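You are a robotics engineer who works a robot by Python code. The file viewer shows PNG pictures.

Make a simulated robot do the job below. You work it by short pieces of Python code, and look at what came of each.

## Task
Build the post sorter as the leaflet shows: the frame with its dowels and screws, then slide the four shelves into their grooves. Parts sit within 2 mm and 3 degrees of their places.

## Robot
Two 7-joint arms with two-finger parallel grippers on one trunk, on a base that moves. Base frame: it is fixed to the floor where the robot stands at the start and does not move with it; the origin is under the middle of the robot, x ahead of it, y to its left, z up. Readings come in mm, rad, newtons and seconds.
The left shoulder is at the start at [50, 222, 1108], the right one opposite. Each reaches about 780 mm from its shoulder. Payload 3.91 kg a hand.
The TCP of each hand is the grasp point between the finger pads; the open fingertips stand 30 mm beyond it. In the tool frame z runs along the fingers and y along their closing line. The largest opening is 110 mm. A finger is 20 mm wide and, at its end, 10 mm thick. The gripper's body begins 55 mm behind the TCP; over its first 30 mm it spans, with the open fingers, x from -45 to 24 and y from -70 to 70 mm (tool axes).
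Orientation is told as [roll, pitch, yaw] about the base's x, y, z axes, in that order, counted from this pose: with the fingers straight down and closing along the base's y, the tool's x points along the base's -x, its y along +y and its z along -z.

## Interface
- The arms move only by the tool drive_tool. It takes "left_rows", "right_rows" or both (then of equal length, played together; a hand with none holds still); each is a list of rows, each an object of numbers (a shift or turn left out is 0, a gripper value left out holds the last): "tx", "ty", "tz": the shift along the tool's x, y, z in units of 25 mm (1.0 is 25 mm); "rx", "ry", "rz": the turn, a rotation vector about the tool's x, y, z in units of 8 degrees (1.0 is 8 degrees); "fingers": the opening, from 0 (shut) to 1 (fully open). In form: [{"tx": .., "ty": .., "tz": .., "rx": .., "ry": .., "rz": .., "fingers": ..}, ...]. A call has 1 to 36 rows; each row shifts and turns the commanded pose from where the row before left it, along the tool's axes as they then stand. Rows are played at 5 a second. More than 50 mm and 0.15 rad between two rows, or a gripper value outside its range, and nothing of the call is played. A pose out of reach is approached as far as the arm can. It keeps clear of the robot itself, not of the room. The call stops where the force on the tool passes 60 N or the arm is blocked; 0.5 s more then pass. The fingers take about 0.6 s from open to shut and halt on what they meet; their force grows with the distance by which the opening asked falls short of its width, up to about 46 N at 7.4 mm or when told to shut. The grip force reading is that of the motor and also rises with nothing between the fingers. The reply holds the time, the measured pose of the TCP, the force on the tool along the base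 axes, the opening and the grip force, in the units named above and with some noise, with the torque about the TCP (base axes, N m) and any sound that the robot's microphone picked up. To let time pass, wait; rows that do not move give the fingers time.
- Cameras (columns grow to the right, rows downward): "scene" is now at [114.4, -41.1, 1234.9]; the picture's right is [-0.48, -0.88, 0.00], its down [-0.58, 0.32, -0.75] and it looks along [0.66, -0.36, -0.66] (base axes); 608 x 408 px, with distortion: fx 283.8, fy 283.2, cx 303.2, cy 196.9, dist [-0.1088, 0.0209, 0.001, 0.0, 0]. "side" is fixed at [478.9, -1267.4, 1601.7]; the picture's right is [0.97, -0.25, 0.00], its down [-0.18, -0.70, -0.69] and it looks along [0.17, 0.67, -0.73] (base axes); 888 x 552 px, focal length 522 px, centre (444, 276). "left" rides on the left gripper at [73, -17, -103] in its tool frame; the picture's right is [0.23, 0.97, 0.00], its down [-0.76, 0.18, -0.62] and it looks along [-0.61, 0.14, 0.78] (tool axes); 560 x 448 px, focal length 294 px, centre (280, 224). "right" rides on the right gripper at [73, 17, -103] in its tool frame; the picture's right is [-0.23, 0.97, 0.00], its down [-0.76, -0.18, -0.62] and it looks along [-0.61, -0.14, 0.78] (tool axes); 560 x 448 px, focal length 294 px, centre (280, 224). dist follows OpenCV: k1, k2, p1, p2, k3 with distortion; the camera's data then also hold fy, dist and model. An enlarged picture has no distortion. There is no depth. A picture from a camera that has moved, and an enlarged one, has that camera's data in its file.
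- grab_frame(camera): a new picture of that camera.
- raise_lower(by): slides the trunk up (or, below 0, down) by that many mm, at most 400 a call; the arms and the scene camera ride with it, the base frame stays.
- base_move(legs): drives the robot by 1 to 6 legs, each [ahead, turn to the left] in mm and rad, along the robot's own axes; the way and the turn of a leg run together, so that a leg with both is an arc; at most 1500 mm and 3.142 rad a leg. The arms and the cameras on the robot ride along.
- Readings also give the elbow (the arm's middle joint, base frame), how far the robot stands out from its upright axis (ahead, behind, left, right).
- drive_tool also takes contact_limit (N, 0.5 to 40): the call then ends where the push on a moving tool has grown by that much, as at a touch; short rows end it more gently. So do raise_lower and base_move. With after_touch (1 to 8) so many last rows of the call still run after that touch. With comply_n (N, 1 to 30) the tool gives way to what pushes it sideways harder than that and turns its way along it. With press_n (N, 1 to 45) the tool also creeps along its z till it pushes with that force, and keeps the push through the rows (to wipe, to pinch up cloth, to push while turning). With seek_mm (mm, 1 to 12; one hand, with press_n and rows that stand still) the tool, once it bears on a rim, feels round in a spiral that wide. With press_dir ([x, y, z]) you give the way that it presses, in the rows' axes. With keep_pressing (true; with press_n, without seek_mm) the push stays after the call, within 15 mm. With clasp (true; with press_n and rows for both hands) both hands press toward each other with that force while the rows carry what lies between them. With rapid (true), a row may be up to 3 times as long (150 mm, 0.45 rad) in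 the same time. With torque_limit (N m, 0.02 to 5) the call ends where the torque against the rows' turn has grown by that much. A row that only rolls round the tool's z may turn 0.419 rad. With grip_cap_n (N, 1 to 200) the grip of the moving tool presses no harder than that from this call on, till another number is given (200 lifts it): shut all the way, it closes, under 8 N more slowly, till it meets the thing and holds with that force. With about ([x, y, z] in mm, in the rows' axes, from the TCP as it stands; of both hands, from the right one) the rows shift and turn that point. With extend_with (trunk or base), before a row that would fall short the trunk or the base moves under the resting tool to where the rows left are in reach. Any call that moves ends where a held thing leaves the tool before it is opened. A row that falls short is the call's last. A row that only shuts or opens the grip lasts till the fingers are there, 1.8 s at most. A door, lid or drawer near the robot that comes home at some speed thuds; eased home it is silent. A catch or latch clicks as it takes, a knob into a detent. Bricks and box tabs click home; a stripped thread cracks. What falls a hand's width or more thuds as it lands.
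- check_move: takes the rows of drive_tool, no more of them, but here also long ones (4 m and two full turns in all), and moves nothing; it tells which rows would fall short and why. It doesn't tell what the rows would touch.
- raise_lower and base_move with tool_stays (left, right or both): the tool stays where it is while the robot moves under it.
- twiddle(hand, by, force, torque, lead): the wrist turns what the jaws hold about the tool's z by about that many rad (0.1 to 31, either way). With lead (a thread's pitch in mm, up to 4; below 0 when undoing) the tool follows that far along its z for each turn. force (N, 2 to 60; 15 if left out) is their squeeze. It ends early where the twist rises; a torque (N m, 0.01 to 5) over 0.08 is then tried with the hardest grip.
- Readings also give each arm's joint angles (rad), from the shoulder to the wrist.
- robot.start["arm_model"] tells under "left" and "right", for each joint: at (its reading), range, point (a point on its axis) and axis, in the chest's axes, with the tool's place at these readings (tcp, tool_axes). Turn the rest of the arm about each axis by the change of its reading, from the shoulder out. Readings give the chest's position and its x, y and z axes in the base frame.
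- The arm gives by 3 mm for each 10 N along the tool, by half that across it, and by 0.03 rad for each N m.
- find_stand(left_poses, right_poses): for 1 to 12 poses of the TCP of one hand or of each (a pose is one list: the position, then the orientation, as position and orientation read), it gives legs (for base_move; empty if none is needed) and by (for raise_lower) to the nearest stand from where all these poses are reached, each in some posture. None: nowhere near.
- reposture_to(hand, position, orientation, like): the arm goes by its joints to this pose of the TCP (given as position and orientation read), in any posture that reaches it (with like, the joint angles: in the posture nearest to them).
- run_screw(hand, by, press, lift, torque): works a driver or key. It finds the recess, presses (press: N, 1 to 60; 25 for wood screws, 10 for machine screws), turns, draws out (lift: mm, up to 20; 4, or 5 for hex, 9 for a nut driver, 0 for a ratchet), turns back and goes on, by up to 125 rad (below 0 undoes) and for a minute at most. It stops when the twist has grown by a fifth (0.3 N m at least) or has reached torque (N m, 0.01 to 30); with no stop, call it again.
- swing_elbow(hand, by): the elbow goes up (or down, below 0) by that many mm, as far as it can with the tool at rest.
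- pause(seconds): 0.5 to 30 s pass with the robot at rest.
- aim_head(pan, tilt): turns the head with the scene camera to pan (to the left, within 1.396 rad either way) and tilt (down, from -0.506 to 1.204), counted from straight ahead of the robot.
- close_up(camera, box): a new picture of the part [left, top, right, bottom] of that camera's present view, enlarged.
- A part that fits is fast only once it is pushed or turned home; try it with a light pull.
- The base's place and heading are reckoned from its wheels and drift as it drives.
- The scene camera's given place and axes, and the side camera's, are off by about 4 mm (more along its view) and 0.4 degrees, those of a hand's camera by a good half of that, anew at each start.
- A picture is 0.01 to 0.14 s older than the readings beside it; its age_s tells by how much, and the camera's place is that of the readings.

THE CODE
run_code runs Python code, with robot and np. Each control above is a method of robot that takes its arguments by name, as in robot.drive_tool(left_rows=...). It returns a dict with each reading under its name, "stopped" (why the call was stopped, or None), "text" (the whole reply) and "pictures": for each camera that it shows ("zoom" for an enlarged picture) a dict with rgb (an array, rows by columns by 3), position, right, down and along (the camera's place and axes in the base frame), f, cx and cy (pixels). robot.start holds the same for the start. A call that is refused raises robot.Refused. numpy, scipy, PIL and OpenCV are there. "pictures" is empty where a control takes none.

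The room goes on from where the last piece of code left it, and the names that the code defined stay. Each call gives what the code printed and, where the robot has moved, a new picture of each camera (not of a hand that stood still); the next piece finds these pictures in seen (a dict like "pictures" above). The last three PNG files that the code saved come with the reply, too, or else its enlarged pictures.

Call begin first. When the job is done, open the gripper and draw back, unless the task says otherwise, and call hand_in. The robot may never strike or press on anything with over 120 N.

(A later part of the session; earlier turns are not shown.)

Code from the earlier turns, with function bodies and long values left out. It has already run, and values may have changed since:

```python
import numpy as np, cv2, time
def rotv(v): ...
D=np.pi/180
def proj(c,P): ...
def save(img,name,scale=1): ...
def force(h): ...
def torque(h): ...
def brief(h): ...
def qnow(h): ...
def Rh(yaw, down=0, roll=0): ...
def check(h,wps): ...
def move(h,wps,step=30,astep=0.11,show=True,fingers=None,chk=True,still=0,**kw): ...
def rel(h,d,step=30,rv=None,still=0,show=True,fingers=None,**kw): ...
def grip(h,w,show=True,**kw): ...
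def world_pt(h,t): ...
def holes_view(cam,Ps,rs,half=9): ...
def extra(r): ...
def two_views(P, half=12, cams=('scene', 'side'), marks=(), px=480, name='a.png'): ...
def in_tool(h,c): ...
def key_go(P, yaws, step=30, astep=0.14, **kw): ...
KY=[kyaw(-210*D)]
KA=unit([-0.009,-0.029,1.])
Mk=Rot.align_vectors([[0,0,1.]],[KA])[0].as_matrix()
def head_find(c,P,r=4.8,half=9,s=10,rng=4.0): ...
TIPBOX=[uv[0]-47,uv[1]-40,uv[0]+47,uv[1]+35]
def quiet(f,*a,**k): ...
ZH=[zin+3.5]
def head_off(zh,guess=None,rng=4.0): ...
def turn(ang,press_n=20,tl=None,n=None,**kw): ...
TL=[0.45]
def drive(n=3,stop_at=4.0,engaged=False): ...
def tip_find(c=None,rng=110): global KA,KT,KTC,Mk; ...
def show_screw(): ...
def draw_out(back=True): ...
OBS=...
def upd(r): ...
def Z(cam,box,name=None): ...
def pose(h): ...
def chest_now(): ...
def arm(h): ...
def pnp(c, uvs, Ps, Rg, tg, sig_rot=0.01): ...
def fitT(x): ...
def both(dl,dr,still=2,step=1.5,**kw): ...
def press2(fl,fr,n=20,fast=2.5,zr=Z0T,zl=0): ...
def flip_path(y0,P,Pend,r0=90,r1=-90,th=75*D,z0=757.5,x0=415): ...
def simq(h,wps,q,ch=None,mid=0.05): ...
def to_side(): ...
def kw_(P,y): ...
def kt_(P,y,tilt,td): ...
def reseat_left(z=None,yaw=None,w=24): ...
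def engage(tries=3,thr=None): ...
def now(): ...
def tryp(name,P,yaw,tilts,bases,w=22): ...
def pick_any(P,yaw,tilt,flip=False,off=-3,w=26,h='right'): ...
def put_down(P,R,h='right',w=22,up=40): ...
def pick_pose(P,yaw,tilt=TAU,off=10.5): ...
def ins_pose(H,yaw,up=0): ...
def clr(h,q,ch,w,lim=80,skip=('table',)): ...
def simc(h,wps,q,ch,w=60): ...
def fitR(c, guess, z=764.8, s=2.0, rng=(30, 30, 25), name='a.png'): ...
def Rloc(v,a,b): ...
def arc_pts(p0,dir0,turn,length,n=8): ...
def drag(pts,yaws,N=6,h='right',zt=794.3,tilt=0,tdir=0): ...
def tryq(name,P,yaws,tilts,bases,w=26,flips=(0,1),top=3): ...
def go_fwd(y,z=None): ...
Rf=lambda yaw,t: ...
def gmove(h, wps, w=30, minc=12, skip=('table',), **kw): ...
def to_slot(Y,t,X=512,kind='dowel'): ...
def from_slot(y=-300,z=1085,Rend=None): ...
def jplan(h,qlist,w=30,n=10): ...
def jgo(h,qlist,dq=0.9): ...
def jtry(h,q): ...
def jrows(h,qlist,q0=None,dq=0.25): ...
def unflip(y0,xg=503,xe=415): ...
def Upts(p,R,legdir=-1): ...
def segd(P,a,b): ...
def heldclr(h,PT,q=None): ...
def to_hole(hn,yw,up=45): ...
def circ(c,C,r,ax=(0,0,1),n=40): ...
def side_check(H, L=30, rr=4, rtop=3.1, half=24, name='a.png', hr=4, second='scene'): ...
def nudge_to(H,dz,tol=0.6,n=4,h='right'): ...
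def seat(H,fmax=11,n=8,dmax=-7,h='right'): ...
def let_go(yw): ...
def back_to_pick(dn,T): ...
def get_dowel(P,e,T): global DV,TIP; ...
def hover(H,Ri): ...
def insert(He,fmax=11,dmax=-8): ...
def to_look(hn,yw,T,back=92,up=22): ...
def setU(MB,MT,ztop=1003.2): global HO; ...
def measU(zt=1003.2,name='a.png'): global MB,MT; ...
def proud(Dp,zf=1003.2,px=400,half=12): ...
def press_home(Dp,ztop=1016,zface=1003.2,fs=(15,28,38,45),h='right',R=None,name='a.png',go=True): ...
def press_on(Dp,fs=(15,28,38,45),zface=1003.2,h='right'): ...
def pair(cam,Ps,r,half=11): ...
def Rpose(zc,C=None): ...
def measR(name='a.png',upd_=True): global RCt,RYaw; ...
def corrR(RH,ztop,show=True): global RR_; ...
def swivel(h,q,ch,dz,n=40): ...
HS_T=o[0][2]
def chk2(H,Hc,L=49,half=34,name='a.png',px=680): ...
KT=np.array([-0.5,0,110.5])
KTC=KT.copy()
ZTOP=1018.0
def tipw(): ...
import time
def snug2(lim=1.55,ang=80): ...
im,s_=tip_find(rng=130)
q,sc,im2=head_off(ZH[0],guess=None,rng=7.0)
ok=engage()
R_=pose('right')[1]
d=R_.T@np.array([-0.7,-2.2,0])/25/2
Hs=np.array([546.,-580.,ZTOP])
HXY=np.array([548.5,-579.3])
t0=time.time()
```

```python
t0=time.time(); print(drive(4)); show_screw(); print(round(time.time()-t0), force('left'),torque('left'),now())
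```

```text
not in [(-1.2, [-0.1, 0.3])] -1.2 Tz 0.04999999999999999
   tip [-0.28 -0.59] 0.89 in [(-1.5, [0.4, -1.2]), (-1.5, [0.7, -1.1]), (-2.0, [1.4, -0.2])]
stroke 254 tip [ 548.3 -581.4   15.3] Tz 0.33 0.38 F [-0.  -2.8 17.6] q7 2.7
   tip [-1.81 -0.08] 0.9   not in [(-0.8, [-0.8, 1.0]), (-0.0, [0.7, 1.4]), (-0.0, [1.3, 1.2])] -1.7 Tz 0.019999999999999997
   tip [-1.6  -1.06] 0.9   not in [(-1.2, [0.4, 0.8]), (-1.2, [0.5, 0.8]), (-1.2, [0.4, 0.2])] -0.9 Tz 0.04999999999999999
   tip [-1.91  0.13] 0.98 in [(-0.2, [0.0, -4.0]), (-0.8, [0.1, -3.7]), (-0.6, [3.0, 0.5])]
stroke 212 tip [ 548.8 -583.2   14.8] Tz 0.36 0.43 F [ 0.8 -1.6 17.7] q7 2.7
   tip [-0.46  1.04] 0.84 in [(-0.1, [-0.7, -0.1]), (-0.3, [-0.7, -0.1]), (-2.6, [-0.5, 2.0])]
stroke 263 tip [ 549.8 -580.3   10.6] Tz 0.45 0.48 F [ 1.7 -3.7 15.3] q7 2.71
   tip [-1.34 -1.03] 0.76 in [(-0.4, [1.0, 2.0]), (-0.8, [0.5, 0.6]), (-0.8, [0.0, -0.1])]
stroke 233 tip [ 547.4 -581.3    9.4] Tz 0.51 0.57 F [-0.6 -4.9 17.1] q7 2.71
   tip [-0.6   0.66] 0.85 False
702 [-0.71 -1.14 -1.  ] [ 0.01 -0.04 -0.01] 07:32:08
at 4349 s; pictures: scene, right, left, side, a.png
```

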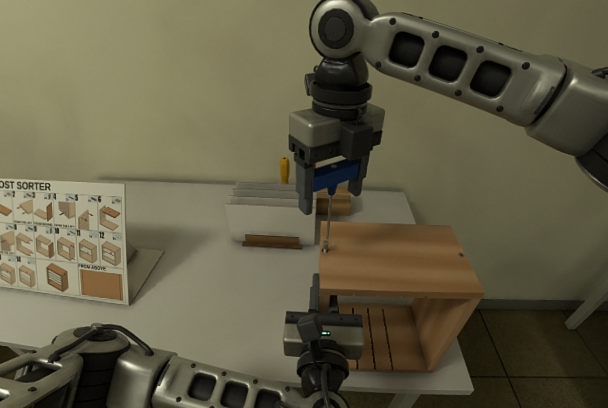

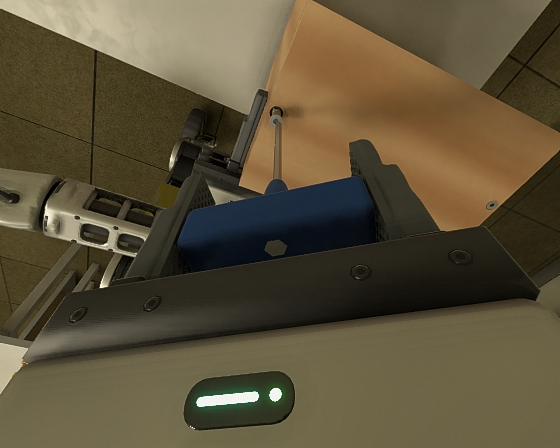

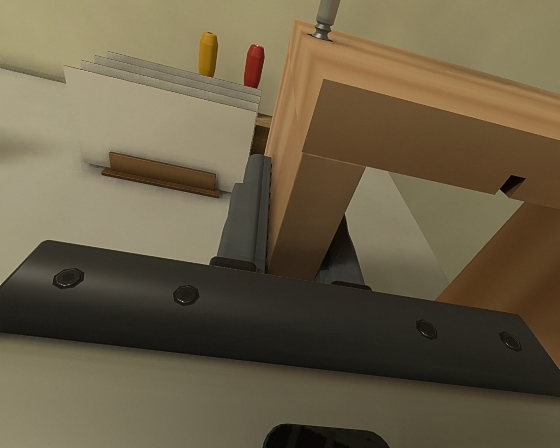

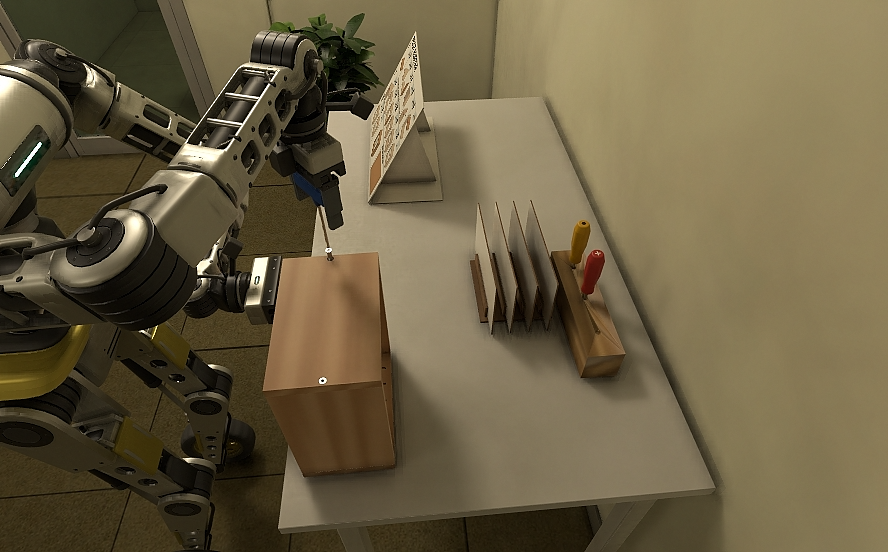

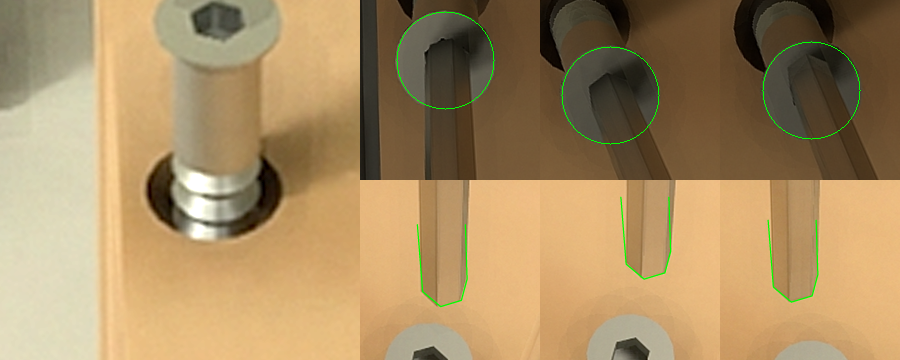

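```python
t0=time.time(); print(drive(4,stop_at=0.0)); show_screw(); print(round(time.time()-t0), force('left'),torque('left'),now())
```

```text
in [(-0.8, [0.5, -3.0]), (0.4, [0.0, 0.2])]
stroke 232 tip [ 550.3 -580.5    7.6] Tz 0.52 0.67 F [ 1.9 -1.9 16.7] q7 2.7
   tip [-0.93 -1.89] 0.72   not in [(-0.8, [1.4, 0.1]), (-0.0, [1.6, 1.5]), (-0.0, [0.2, 2.3])] 0.3 Tz 0.019999999999999997
   tip [-3.1   0.83] 0.28   not in [(0.1, [1.2, 0.1]), (-1.1, [-1.2, 2.0]), (-1.0, [-1.6, 0.8])] -0.6 Tz 0.04999999999999999
   tip [-1.73 -0.74] 0.76   not in [(-0.7, [1.7, 1.9]), (-1.3, [-0.6, 0.0]), (-0.4, [0.4, 0.3])] -0.6 Tz 0.04999999999999999
   tip [-0.55 -0.73] 0.87 no engage
False
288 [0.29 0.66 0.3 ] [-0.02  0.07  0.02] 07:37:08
at 4419 s; pictures: scene, right, left, side, a.png
```

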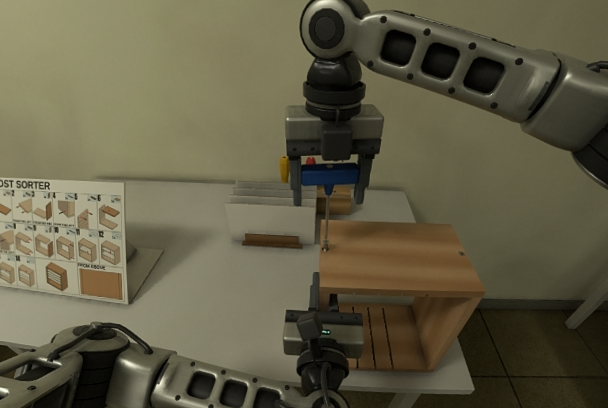

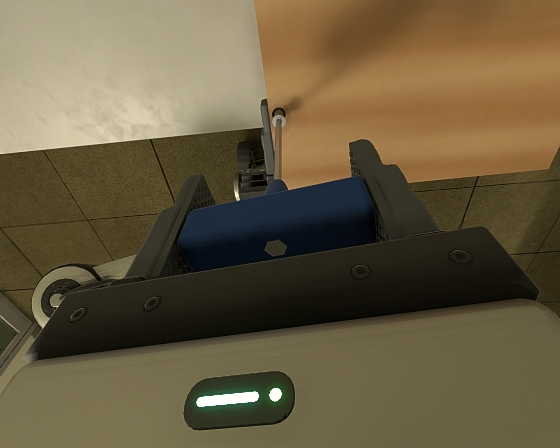

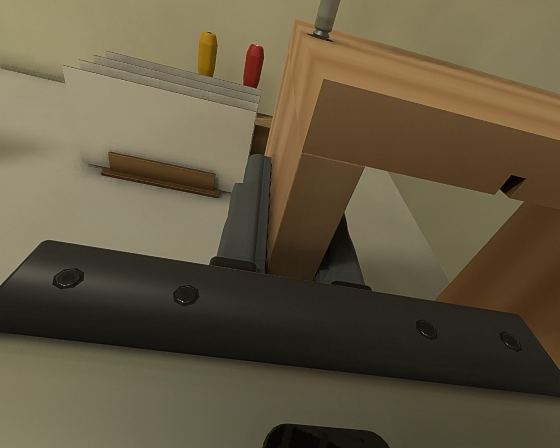

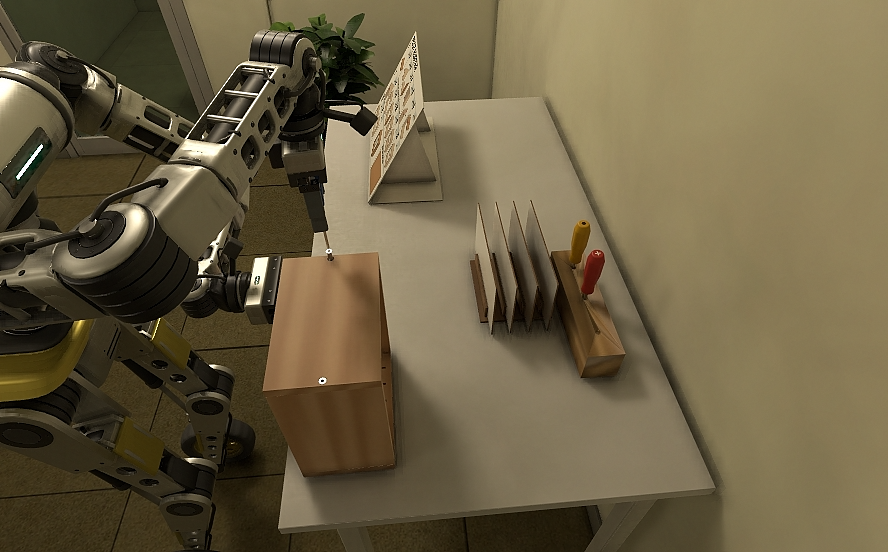

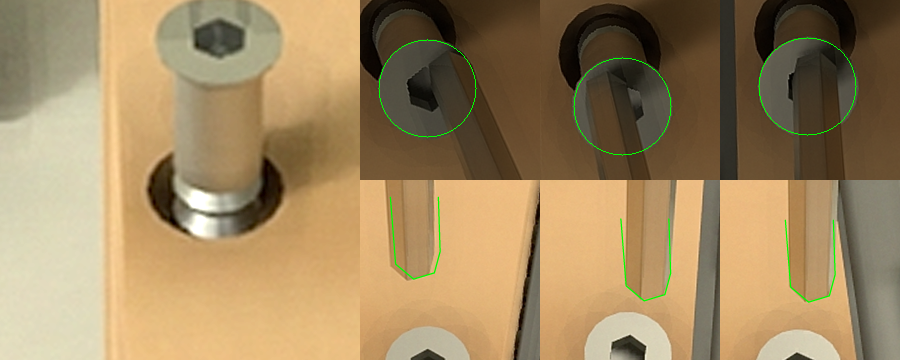

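```python
for i in range(4):
    c=Z('right',TIPBOX); ct=in_tool('right',c); 
    KT0=KTC.copy(); im,s_=tip_find(c,rng=130); print(np.round(ct['position'],2),np.round(ct['along'],4),KT[:2],round(s_,2),np.round(proj(ct,KT),1), c.get('age_s'))
save(c['rgb'],'a.png')
```

```text
[  75.5    17.52 -102.93] [-0.61 -0.14  0.78] [ 0.13 -0.72] 0.8 [319.2 250. ] 0.034
[  75.5    17.52 -102.93] [-0.61 -0.14  0.78] [ 0.17 -0.69] 0.8 [319.4 249.6] 0.034
[  75.5    17.52 -102.93] [-0.61 -0.14  0.78] [ 0.11 -0.75] 0.82 [319.  250.2] 0.034
[  75.5    17.52 -102.93] [-0.61 -0.14  0.78] [ 0.1 -0.7] 0.79 [319.4 250.2] 0.034
at 4419 s; pictures: a.png
```

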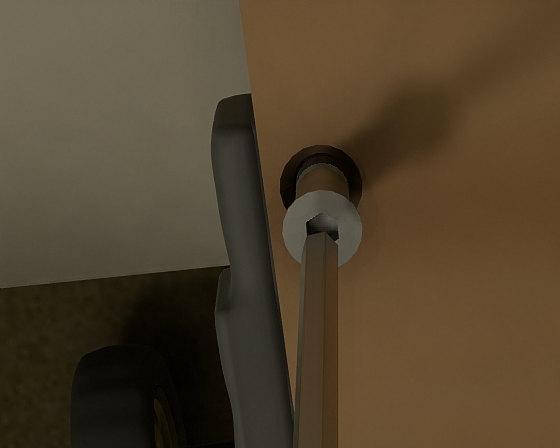

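```python
def head_off(zh,guess=None,rng=4.0):
    global KTC,KT,KA,Mk
    c=Z('right',TIPBOX)
    if tipw()[2]-zh>-1.9:
        old=(KTC.copy(),KT.copy(),KA.copy(),Mk.copy()); im,s_=tip_find(c,rng=90)
        if s_<0.45: KTC,KT,KA,Mk=old
        else: KA,Mk=old[2:]
    T=world_pt('right',KTC); P=np.array([T[0],T[1],zh]) if guess is None else np.array([guess[0],guess[1],zh])
    q,sc,im=head_find(c,P,r=4.92,rng=rng); u=(90-(T[1]-P[1])*10,90-(T[0]-P[0])*10); cv2.circle(im,(int(u[0]),int(u[1])),3,(255,0,255),-1)
    return q,sc,im
t0=time.time(); print(drive(3,stop_at=0.0)); show_screw(); print(round(time.time()-t0), force('left'),torque('left'),now())
```

```text
in [(-1.1, [-1.2, -2.6]), (-1.0, [1.0, -0.3]), (-1.6, [1.1, -0.3])]
stroke 204 tip [ 550.5 -581.7    4.9] Tz 0.68 0.69 F [ 5.   1.7 17.7] q7 2.74
   tip [-4.14 -0.97] 0.76 in [(-3.8, [1.2, 1.3])]
stroke 262 tip [ 547.6 -582.     3.3] Tz 0.76 0.79 F [ 1.7 -4.3 17.2] q7 2.69
   tip [-3.6  -1.26] 0.63 in [(-1.4, [-1.3, -1.9]), (-1.9, [-0.5, -0.8]), (-1.8, [-0.5, -1.0])]
stroke 234 tip [ 547.4 -579.5    0.4] Tz 0.77 0.87 F [-0.6 -3.  15.9] q7 2.71
   tip [-3.27  0.08] 0.83 False
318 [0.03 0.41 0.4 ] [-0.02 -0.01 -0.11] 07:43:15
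at 4502 s; pictures: scene, right, left, side, a.png
```

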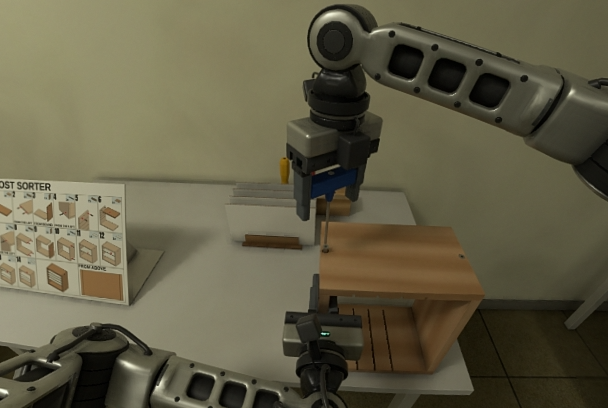

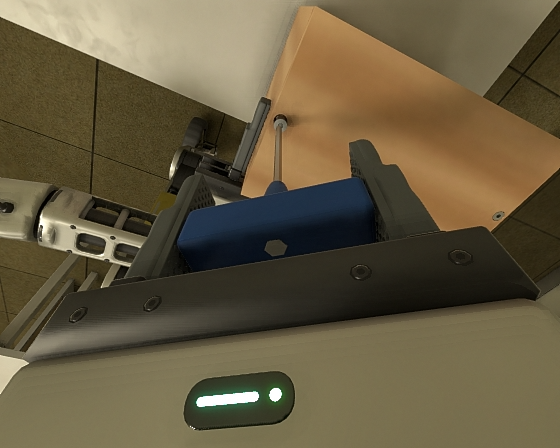

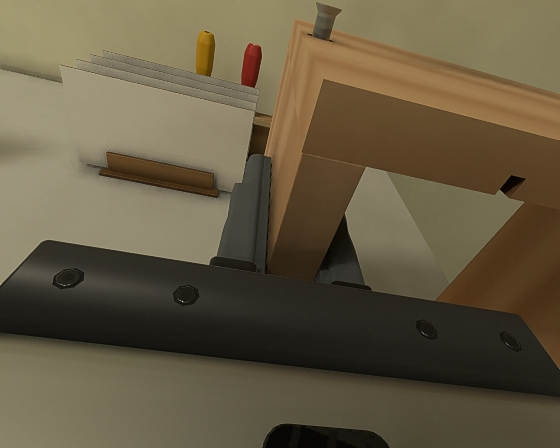

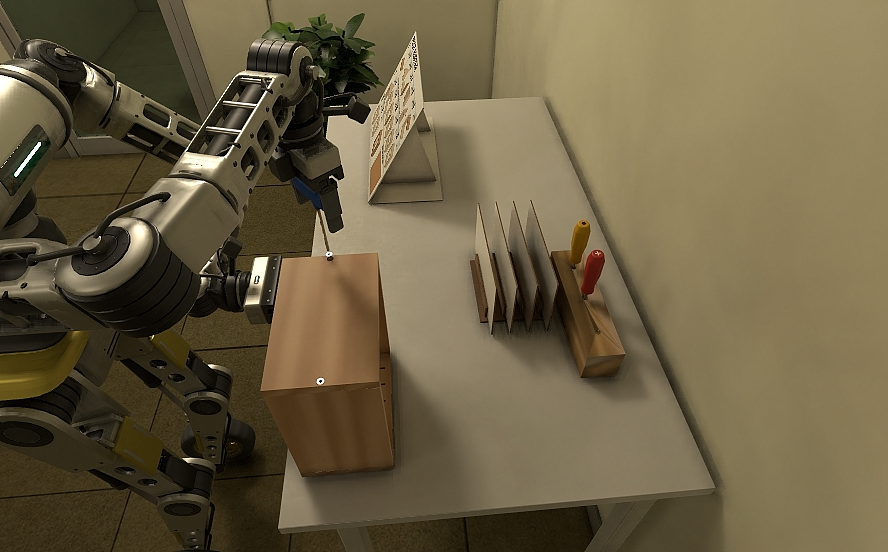

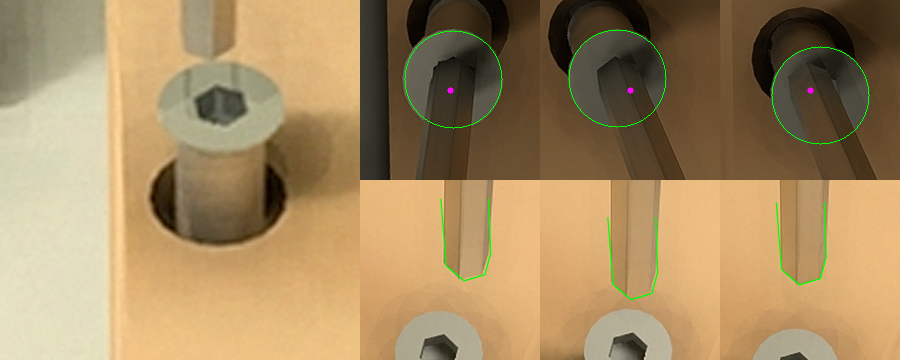

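```python
t0=time.time(); print(drive(3,stop_at=0.0)); show_screw(); print(round(time.time()-t0), force('left'),torque('left'),now(),ZH[0]-ZTOP)
```

```text
in [(-4.6, [-1.1, -1.9])]
stroke 263 tip [ 547.6 -580.3   -0.8] Tz 0.87 0.96 F [-0.5 -4.4 17.5] q7 2.7
   tip [-3.38  0.19] 0.83 in [(-4.4, [2.9, 1.6])]
stroke 263 tip [ 548.2 -581.7   -4.6] Tz 0.93 1.01 F [-0.8 -5.6 16.2] q7 2.7
   tip [-3.6   0.12] 0.82 in [(-4.8, [0.5, 0.4])]
stroke 263 tip [ 547.2 -582.1   -6.4] Tz 1.05 1.1 F [ 1.3 -3.6 16.2] q7 2.69
   tip [-7.3  -1.41] 0.55 False
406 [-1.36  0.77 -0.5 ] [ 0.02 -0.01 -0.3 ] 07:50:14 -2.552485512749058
at 4598 s; pictures: scene, right, side, a.png
```

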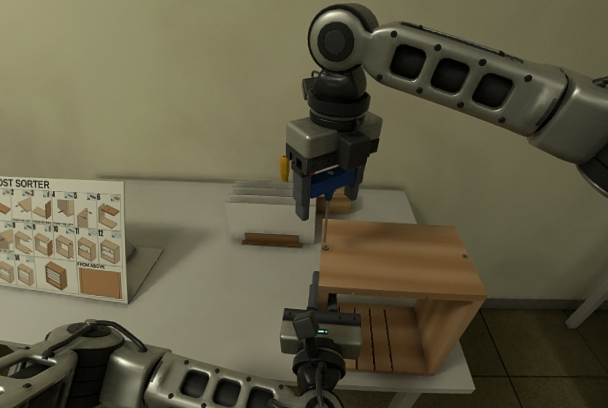

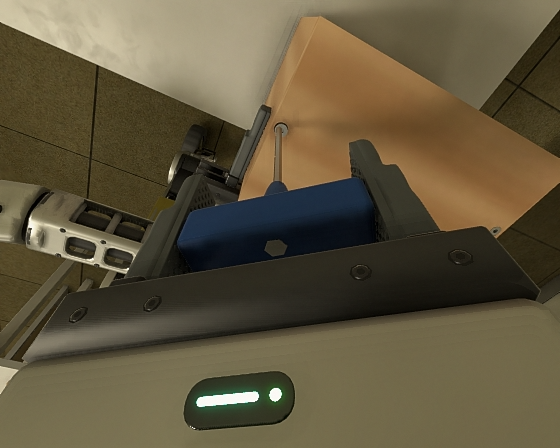

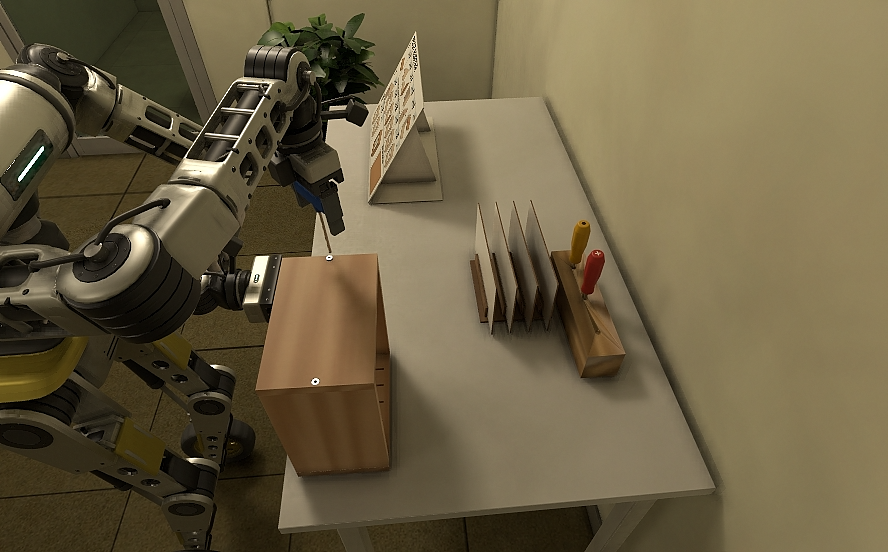

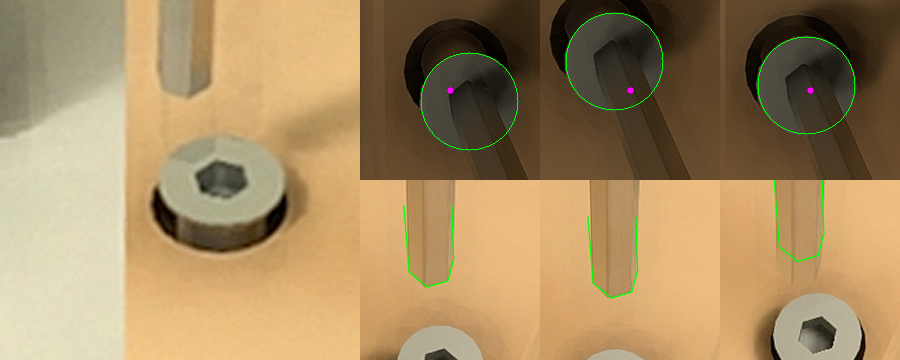

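```python
KTC=np.array([-4.,-0.5,110.5]); KT=KTC.copy()
quiet(rel,'right',[0,0,10],step=4,still=1)
im,s_=tip_find(rng=130); print(KT,s_); save(cv2.resize(im,None,fx=2,fy=2),'b.png')
if s_>0.65:
    key_go([*HXY,ZH[0]+6],KY[0])
    t0=time.time(); print(drive(1,stop_at=4.0)); show_screw(); print(round(time.time()-t0), force('left'),torque('left'),now(),ZH[0]-ZTOP)
```

```text
[ -4.38  -1.21 110.5 ] 0.7115463986279541
in [(-3.6, [-0.5, 2.2])]
stroke 263 tip [ 547.8 -581.3   -9.4] Tz 1.11 1.18 F [ 0.3 -1.8 17.5] q7 2.7
   tip [-3.75 -0.91] 0.69 False
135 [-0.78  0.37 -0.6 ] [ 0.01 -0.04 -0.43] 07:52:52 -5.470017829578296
at 4641 s; pictures: scene, right, side, b.png, a.png
```

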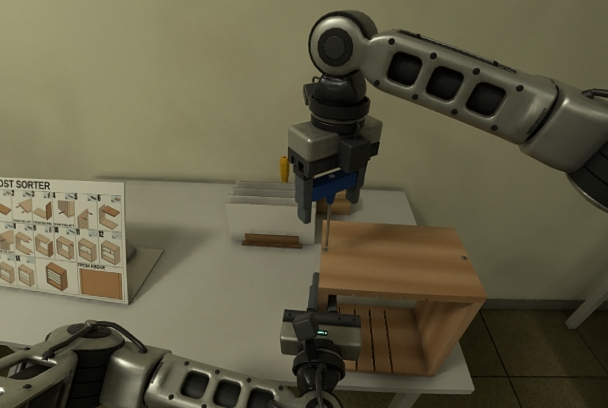

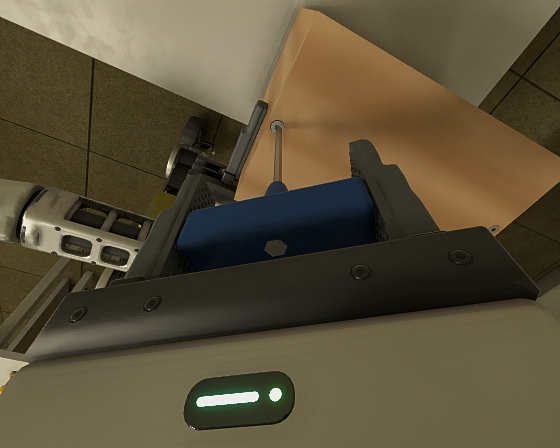

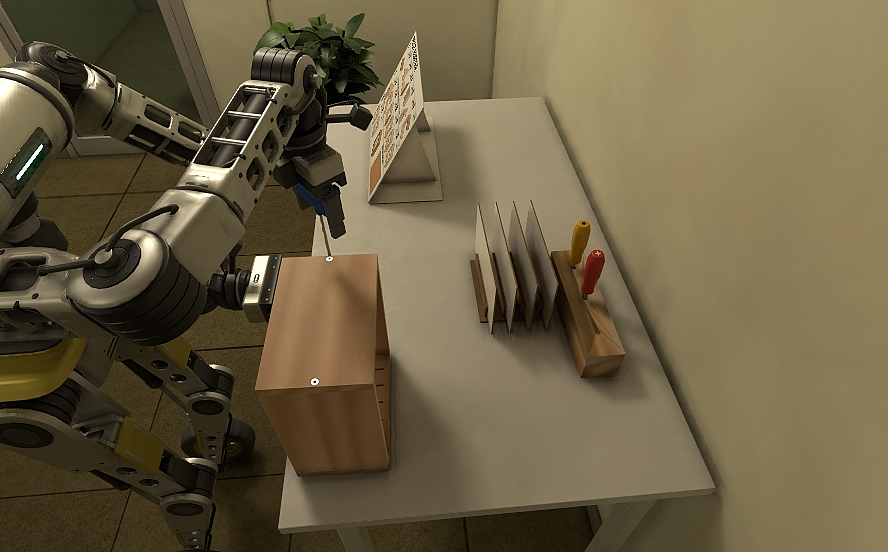

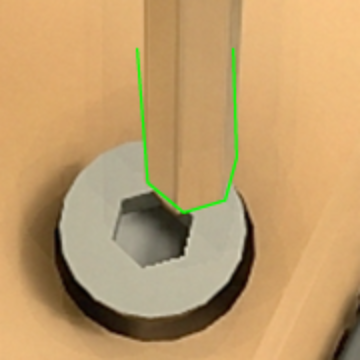

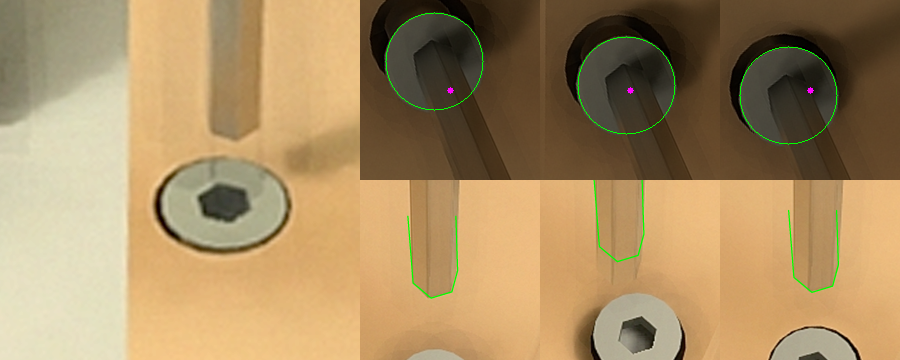

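```python
t0=time.time()
if engage():
    print('after engage',torque('right'),np.degrees(KY[0]))
    st=snug2(); print(st)
    if st:
        tn=torque('right')[2]; y0=KY[0]
        r=turn(18*D,press_n=18,n=12,tl=1.55-max(tn,0)); print('confirm',tn,np.degrees(y0-KY[0]),torque('right'),extra(r))
    draw_out(back=False)
show_screw(); print(round(time.time()-t0),now())
```

```text
in [(-2.8, [-2.1, 0.3])]
after engage [-0.17 -0.14  1.15] 179.7749203930292
start Tz 0.28 turned 8.1 Tz 0.17 tip [ 546.9 -581.    -9. ] left [-0.01 -0.01 -0.05] ['stopped in row 6 (right hand): the torque grew by the amount asked; the commanded pose is now the measured one']
True
confirm 0.16999999999999998 1.7188743386590204 [0.01 0.06 0.03] ['stopped in row 4 (right hand): the torque grew by the amount asked; the commanded pose is now the measured one']
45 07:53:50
at 4654 s; pictures: scene, right, side, a.png
```

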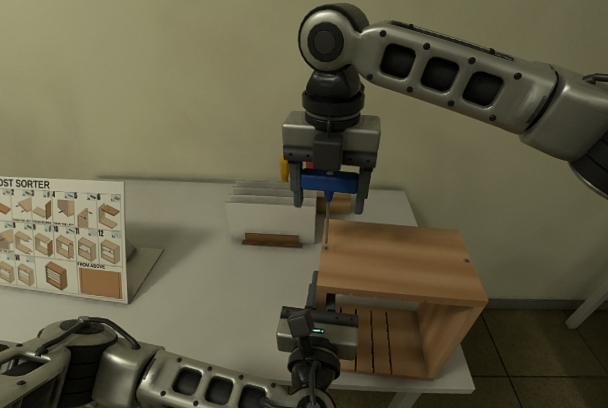

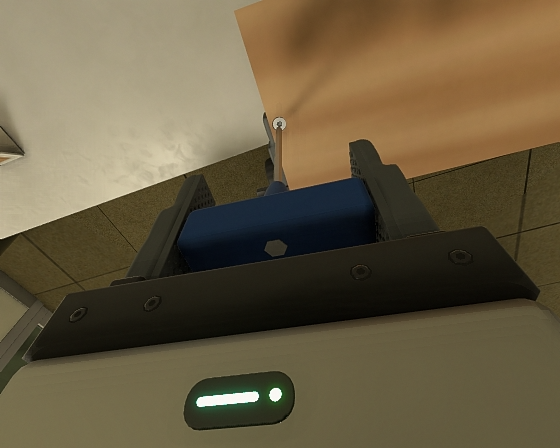

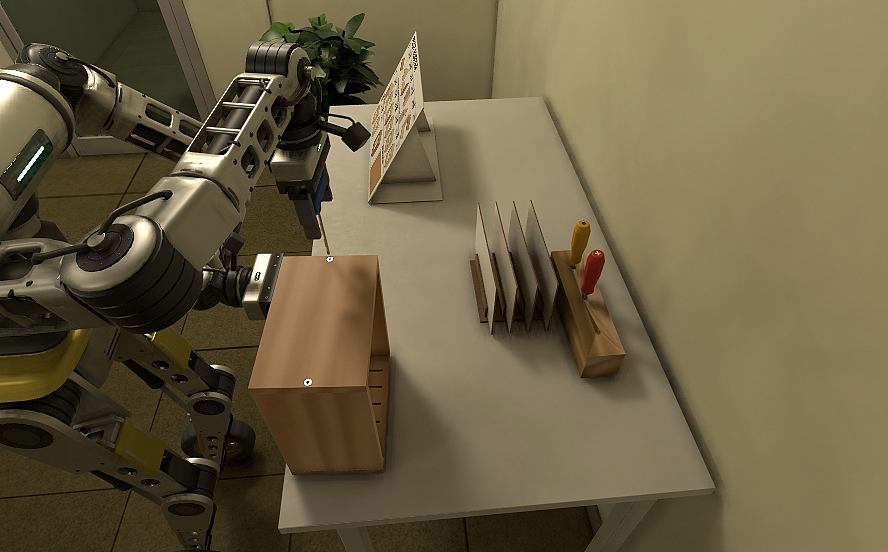

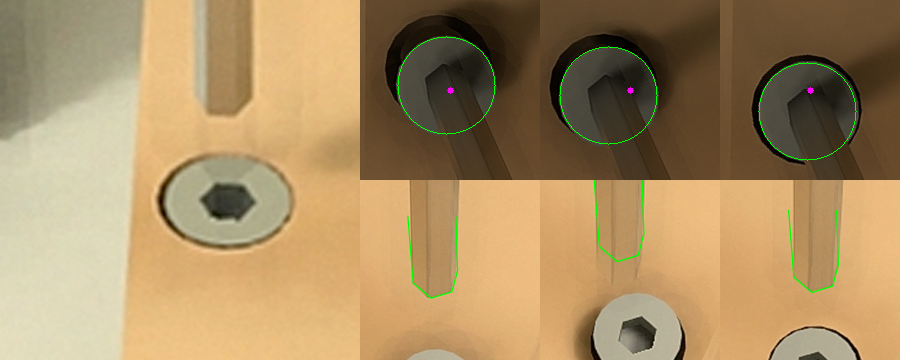

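```python
OBS.pop('sT',None)
quiet(rel,'right',[0,0,45],step=10)
gmove('right',[kw_([540,-800,1085],160),([440,-960,1195],Rh(-10*D,75*D,45*D))],w=76,astep=0.13)
print(brief('left'))
grip('left',30)
out,im=holes_view('scene',[[535,-802,1018],[545,-581,1018]],[5.2,5.2],half=16); save(im,'c.png')
SB,ST=out[0][2],out[1][2]; d=ST-SB; print(np.linalg.norm(d),np.degrees(np.arctan2(-d[0],d[1])),(SB+ST)/2)
```

```text
right p=[439.9, -961.5, 1196.1] z=[0.256, -0.042, -0.966] x=[0.546, -0.818, 0.18] F=[-0.1, -0.9, -1.8] T=[-0.02, -0.0, -0.02] w=75.5 g=45.9 [ 2.06  1.51 -1.48  2.08  1.7  -1.87 -1.58] {}
left p=[513.1, -578.6, 958.7] z=[0.998, -0.059, -0.003] x=[0.003, 0.0, 1.0] F=[-3.2, 0.7, 3.6] T=[0.01, 0.06, -0.11] w=14.9 g=45.8
left p=[513.1, -578.6, 958.7] z=[0.999, -0.054, -0.002] x=[0.002, 0.0, 1.0] F=[-1.0, 0.0, 0.1] T=[0.02, 0.07, 0.0] w=29.8 g=0.1
   scene [ 533.2 -804.  1018. ] 5.4 0.046
   scene [ 546.8 -583.5 1018. ] 5.4 0.049
220.9190123099413 -3.529418369956711 [ 540.   -693.75 1018.  ]
at 4660 s; pictures: scene, right, left, side, c.png
```

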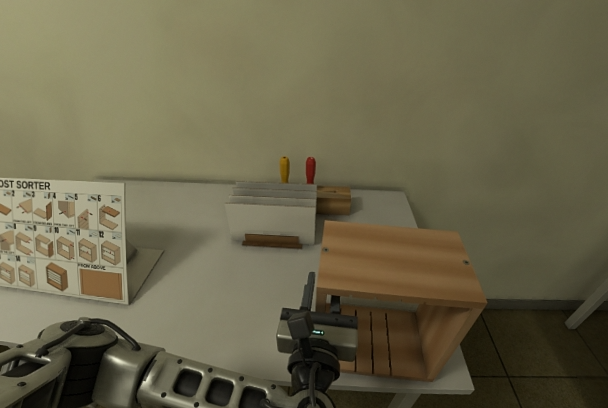

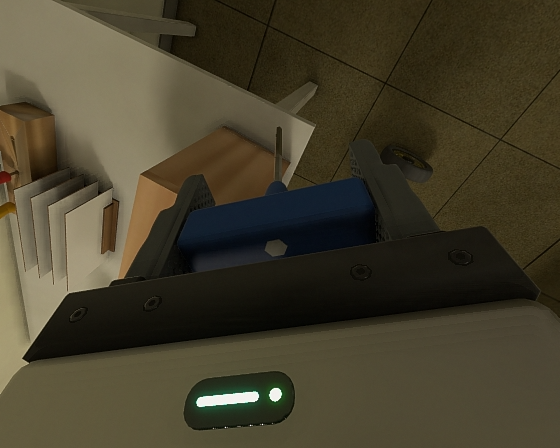

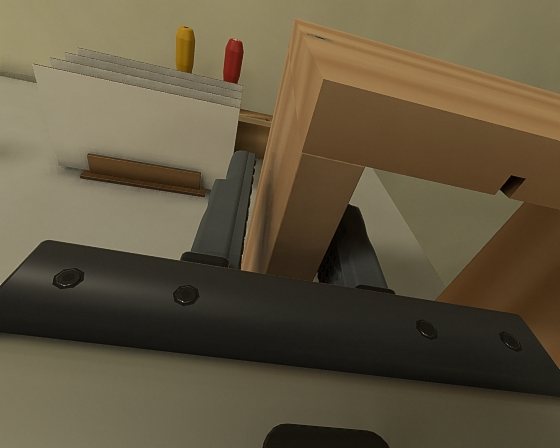

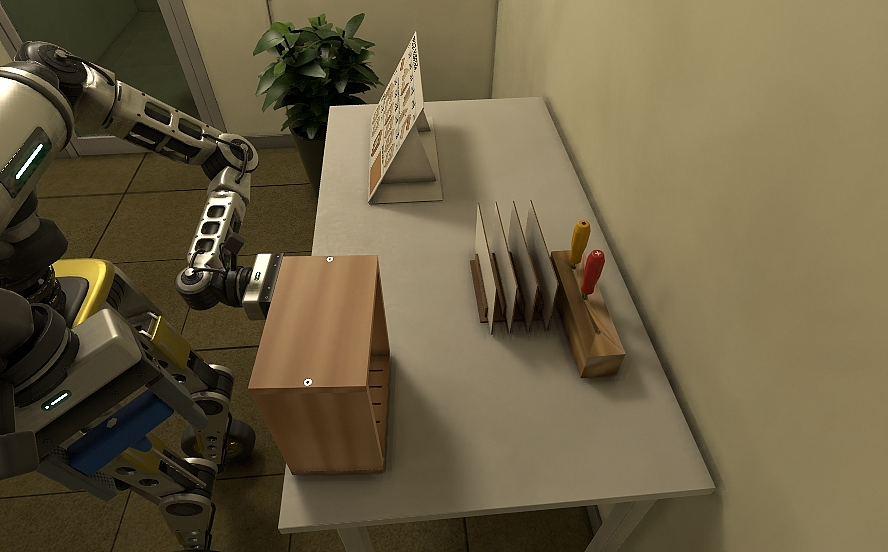

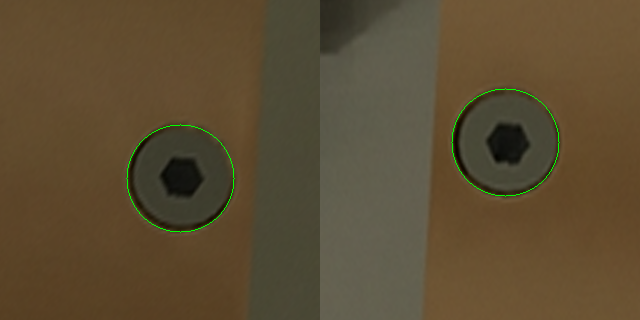

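```python
G0=np.array([530.,-307.,958.7]); PV=np.array([530.,-307-228.6,750.])
def tip_pose(th,G0=G0,PV=PV):
    Rx=rotv(np.array([th*D,0,0])); return PV+Rx@(G0-PV),Rx@Rh(0,0,0)
wl=[([522,-500,958.7],Rh(-2*D,0,0)),([530,-400,958.7],Rh(0,0,0)),(G0,Rh(0,0,0))]+[tip_pose(t) for t in (15,30,45,60,75,90)]
U_=OBS.pop('U'); OBS.pop('T',None); OBS.pop('B',None)
simc('left',wl,qnow('left'),chest_now(),w=15); print(check('left',wl)['text'])
```

```text
[ 522. -500.  959.] [ 0.77  0.55 -1.71  1.97 -0.88 -1.5  -1.38] 0.0 0.46 {} elb [ 308. -214. 1028.]
  [ 530. -400.  959.] [ 0.78  0.85 -1.69  2.05 -0.91 -1.37 -1.23] 0.0 0.46 {} elb [ 271. -143. 1068.]
  [ 530. -307.  959.] [ 0.78  1.13 -1.69  2.05 -1.   -1.19 -1.  ] 0.0 0.45 {} elb [ 223.  -94. 1115.]
  [ 530. -369. 1011.] [ 0.84  1.02 -1.63  2.22 -0.82 -1.3  -1.54] 0.0 0.29 {} elb [ 251. -111. 1104.]
  [ 530. -442. 1045.] [ 0.88  0.78 -1.58  2.26 -0.7  -1.48 -2.03] 0.0 0.25 {} elb [ 299. -158. 1076.]
  [ 530. -522. 1059.] [ 0.95  0.47 -1.61  2.16 -0.65 -1.66 -2.4 ] 0.0 0.29 {} elb [ 350. -234. 1060.]
  [ 530. -602. 1052.] [ 1.05  0.18 -1.72  1.95 -0.56 -1.79 -2.59] 0.0 0.22 {} elb [ 385. -317. 1070.]
  [ 530. -678. 1025.] [ 1.15 -0.12 -1.88  1.64 -0.39 -1.83 -2.66] 0.0 0.17 {} elb [ 397. -405. 1094.]
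  [ 530. -744.  979.] [ 1.09 -0.38 -2.02  1.23 -0.29 -1.74 -2.77] 0.0 0.02 {} elb [ 369. -478. 1087.]
every row is in reach
at 4660 s; pictures: scene, side
```

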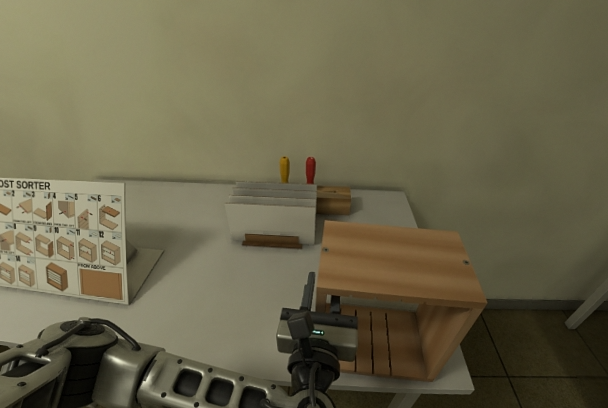

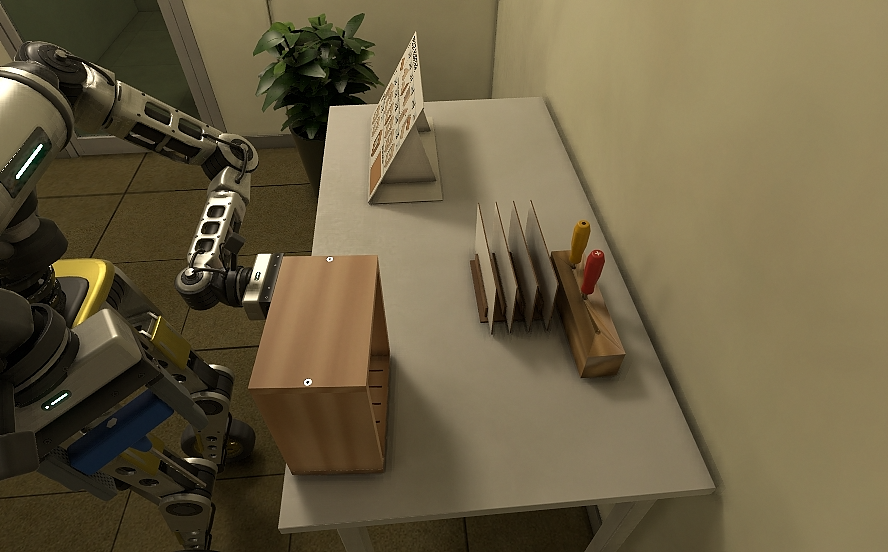

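```python
G0=np.array([530.,-247.,958.7]); PV=np.array([530.,-247-228.6,750.])
grip('left',0)
ref=np.array([513.1,-578.6,958.7])
for P_,y_ in (([517,-540,959.5],-2.5),([524,-460,959.5],-1),([530,-350,959.5],0),([530,-247,959.5],0)):
    r=move('left',[(P_,Rh(y_*D,0,0))],step=7,still=2,contact_limit=16); print(np.round(qnow('left'),2),extra(r))
    if r['stopped']: break
```

```text
left p=[513.1, -578.6, 958.7] z=[0.998, -0.059, 0.0] x=[-0.0, -0.0, 1.0] F=[-0.7, 0.2, 0.4] T=[-0.03, -0.04, -0.02] w=14.8 g=45.8
left p=[515.9, -543.2, 958.5] z=[0.999, -0.048, -0.002] x=[0.002, 0.0, 1.0] F=[-1.1, -4.3, -0.2] T=[-0.0, 0.01, -0.14] w=14.8 g=46.5
[ 0.8   0.41 -1.76  1.92 -0.84 -1.57 -1.4 ] []
left p=[525.5, -457.4, 958.5] z=[1.0, -0.012, 0.006] x=[-0.006, 0.0, 1.0] F=[-1.2, -1.2, -3.8] T=[-0.05, 0.03, -0.36] w=14.8 g=45.9
[ 0.83  0.67 -1.77  2.02 -0.87 -1.5  -1.3 ] []
left p=[527.5, -349.0, 959.7] z=[1.0, -0.006, -0.004] x=[0.004, -0.0, 1.0] F=[0.3, -1.9, -7.6] T=[0.01, -0.06, -0.18] w=14.8 g=45.8
[ 0.86  1.01 -1.79  2.08 -0.94 -1.31 -1.09] []
left p=[529.3, -248.6, 960.1] z=[1.0, 0.002, -0.001] x=[0.001, -0.0, 1.0] F=[-0.6, -1.0, -8.0] T=[0.03, -0.08, -0.2] w=14.8 g=46.1
[ 0.88  1.27 -1.8   2.   -1.07 -1.11 -0.81] []
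at 4677 s; pictures: scene, left, side
```

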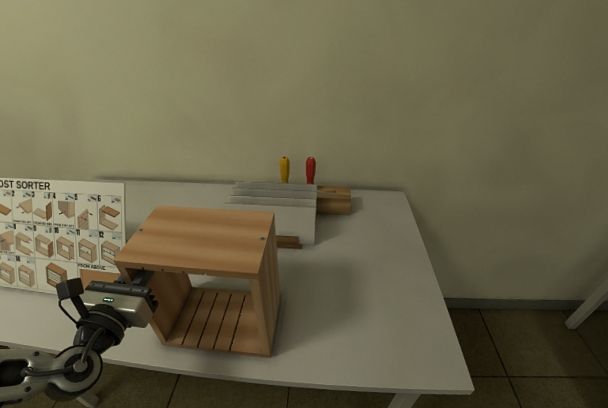

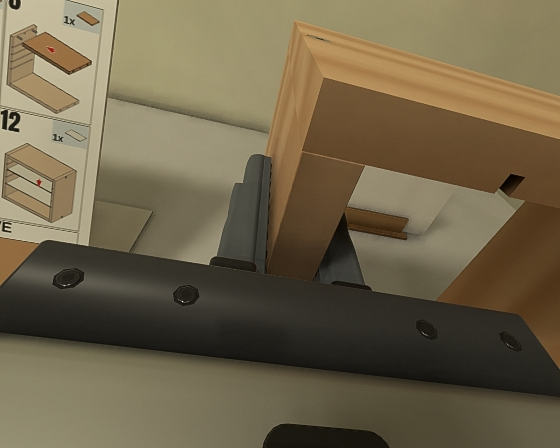

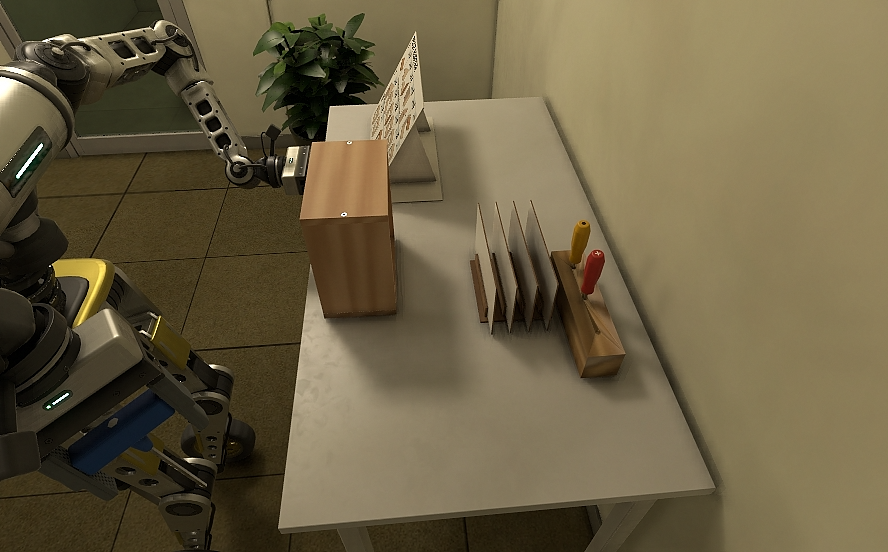

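```python
p=pose('left')[0]; G0=np.array([p[0],p[1],958.7]); PV=np.array([p[0],p[1]-228.6,750.]); OFF=np.zeros(3)
def tip_to(ths):
    global OFF
    for th in ths:
        P_,R_=tip_pose(th,G0,PV); r=move('left',[(P_+OFF,R_)],step=7,astep=0.024,still=2,show=False,chk=False)
        F=force('left'); print(th,np.round(pose('left')[0]-P_,1),np.round(F,1),np.round(torque('left'),2),np.round(qnow('left'),2),extra(r))
        if r['stopped'] or np.abs(F).max()>22: break
        if F[2]<-11: OFF[2]-=0.7
        if F[2]>1: OFF[2]+=min(2,0.3+F[2]*0.15)
        if abs(F[1])>3: OFF[1]+=np.clip(F[1]*0.2,-1.5,1.5)
tip_to([7.5,15,22.5,30,37.5,45])
```

```text
7.5 [0.9 0.5 2.1] [-1.4 -0.3 -7.7] [-0.02  0.02 -0.25] [ 0.92  1.26 -1.78  2.12 -0.96 -1.14 -1.09] []
15 [-1.9 -0.1  1.2] [-2.2  2.6 -3.5] [-0.01 -0.11 -0.07] [ 0.95  1.2  -1.76  2.21 -0.88 -1.21 -1.35] []
22.5 [-0.4  0.8  0.5] [-2.8  2.  -1.6] [-0.08 -0.27 -0.1 ] [ 1.03  1.12 -1.78  2.28 -0.78 -1.3  -1.6 ] []
30 [ 2.  -0.   1.5] [-2.6  1.4  1. ] [-0.22 -0.23 -0.12] [ 1.06  1.   -1.77  2.31 -0.7  -1.4  -1.84] []
37.5 [-0.1 -1.4  1.1] [-0.7  0.6  5.9] [-0.28 -0.3  -0.03] [ 1.1   0.84 -1.78  2.31 -0.63 -1.54 -2.05] []
45 [ 1.1 -0.7  2.6] [-1.4  0.5  7.1] [-0.19 -0.3   0.03] [ 1.12  0.68 -1.77  2.27 -0.58 -1.64 -2.23] []
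at 4687 s; pictures: scene, left, side
```

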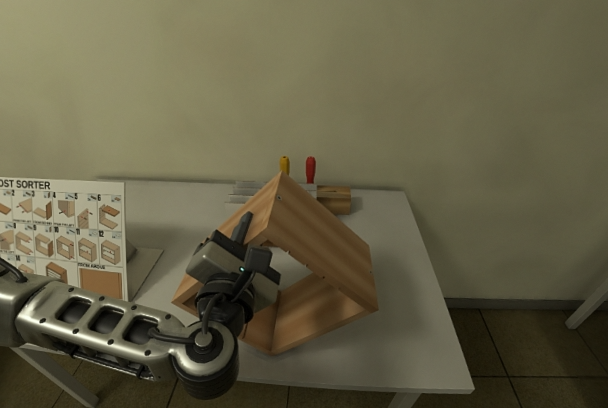

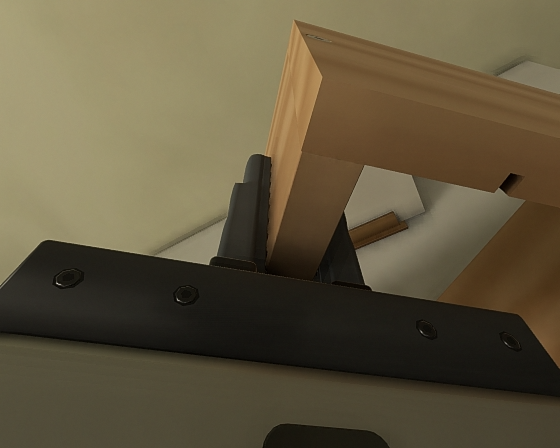

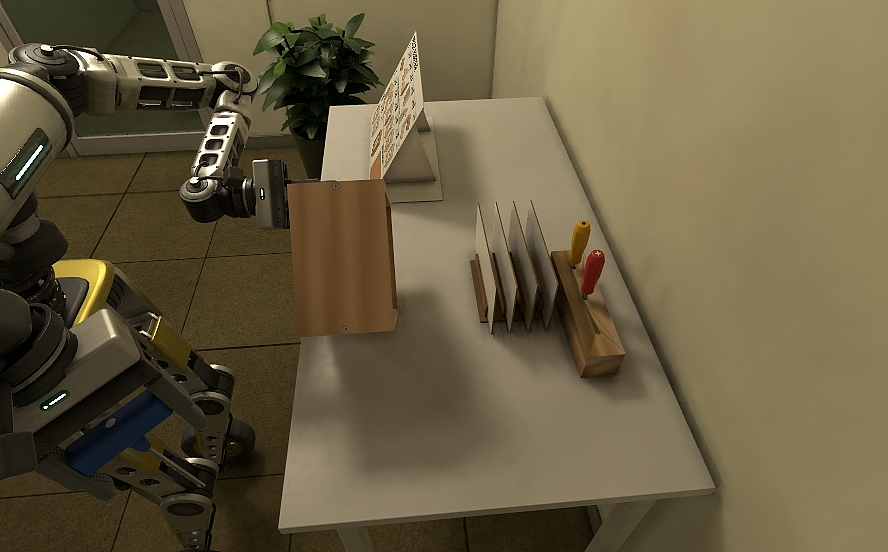

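```python
OFF[2]=2.5
tip_to([52.5,60,67.5,75,82,87])
```

```text
52.5 [ 1.6 -2.7  2.8] [ 1.5 -3.1 10.8] [-0.28 -0.44  0.01] [ 1.13  0.52 -1.78  2.2  -0.55 -1.72 -2.38] []
60 [-1.8 -2.   2.6] [ 3.  -4.9  8.8] [-0.06 -0.49 -0.16] [ 1.15  0.37 -1.82  2.11 -0.52 -1.79 -2.51] []
67.5 [-1.3  1.2  0.6] [-0.4 -2.4 -1.1] [ 0.23 -0.8  -0.31] [ 1.15  0.22 -1.84  1.99 -0.49 -1.83 -2.62] []
75 [ 1.6 -0.4  5.2] [ 0.8  1.1 -8.3] [ 0.36 -0.38 -0.09] [ 1.14  0.08 -1.85  1.85 -0.44 -1.84 -2.71] []
82 [-0.7 -2.   5.8] [-0.6  1.5 -9.2] [ 0.65 -0.02  0.27] [ 1.12 -0.04 -1.89  1.7  -0.43 -1.83 -2.77] []
87 [ 0.2 -0.6  5.8] [-1.5  0.2 -7.1] [0.48 0.11 0.4 ] [ 1.1  -0.11 -1.93  1.58 -0.42 -1.81 -2.81] []
at 4697 s; pictures: scene, left, side
```

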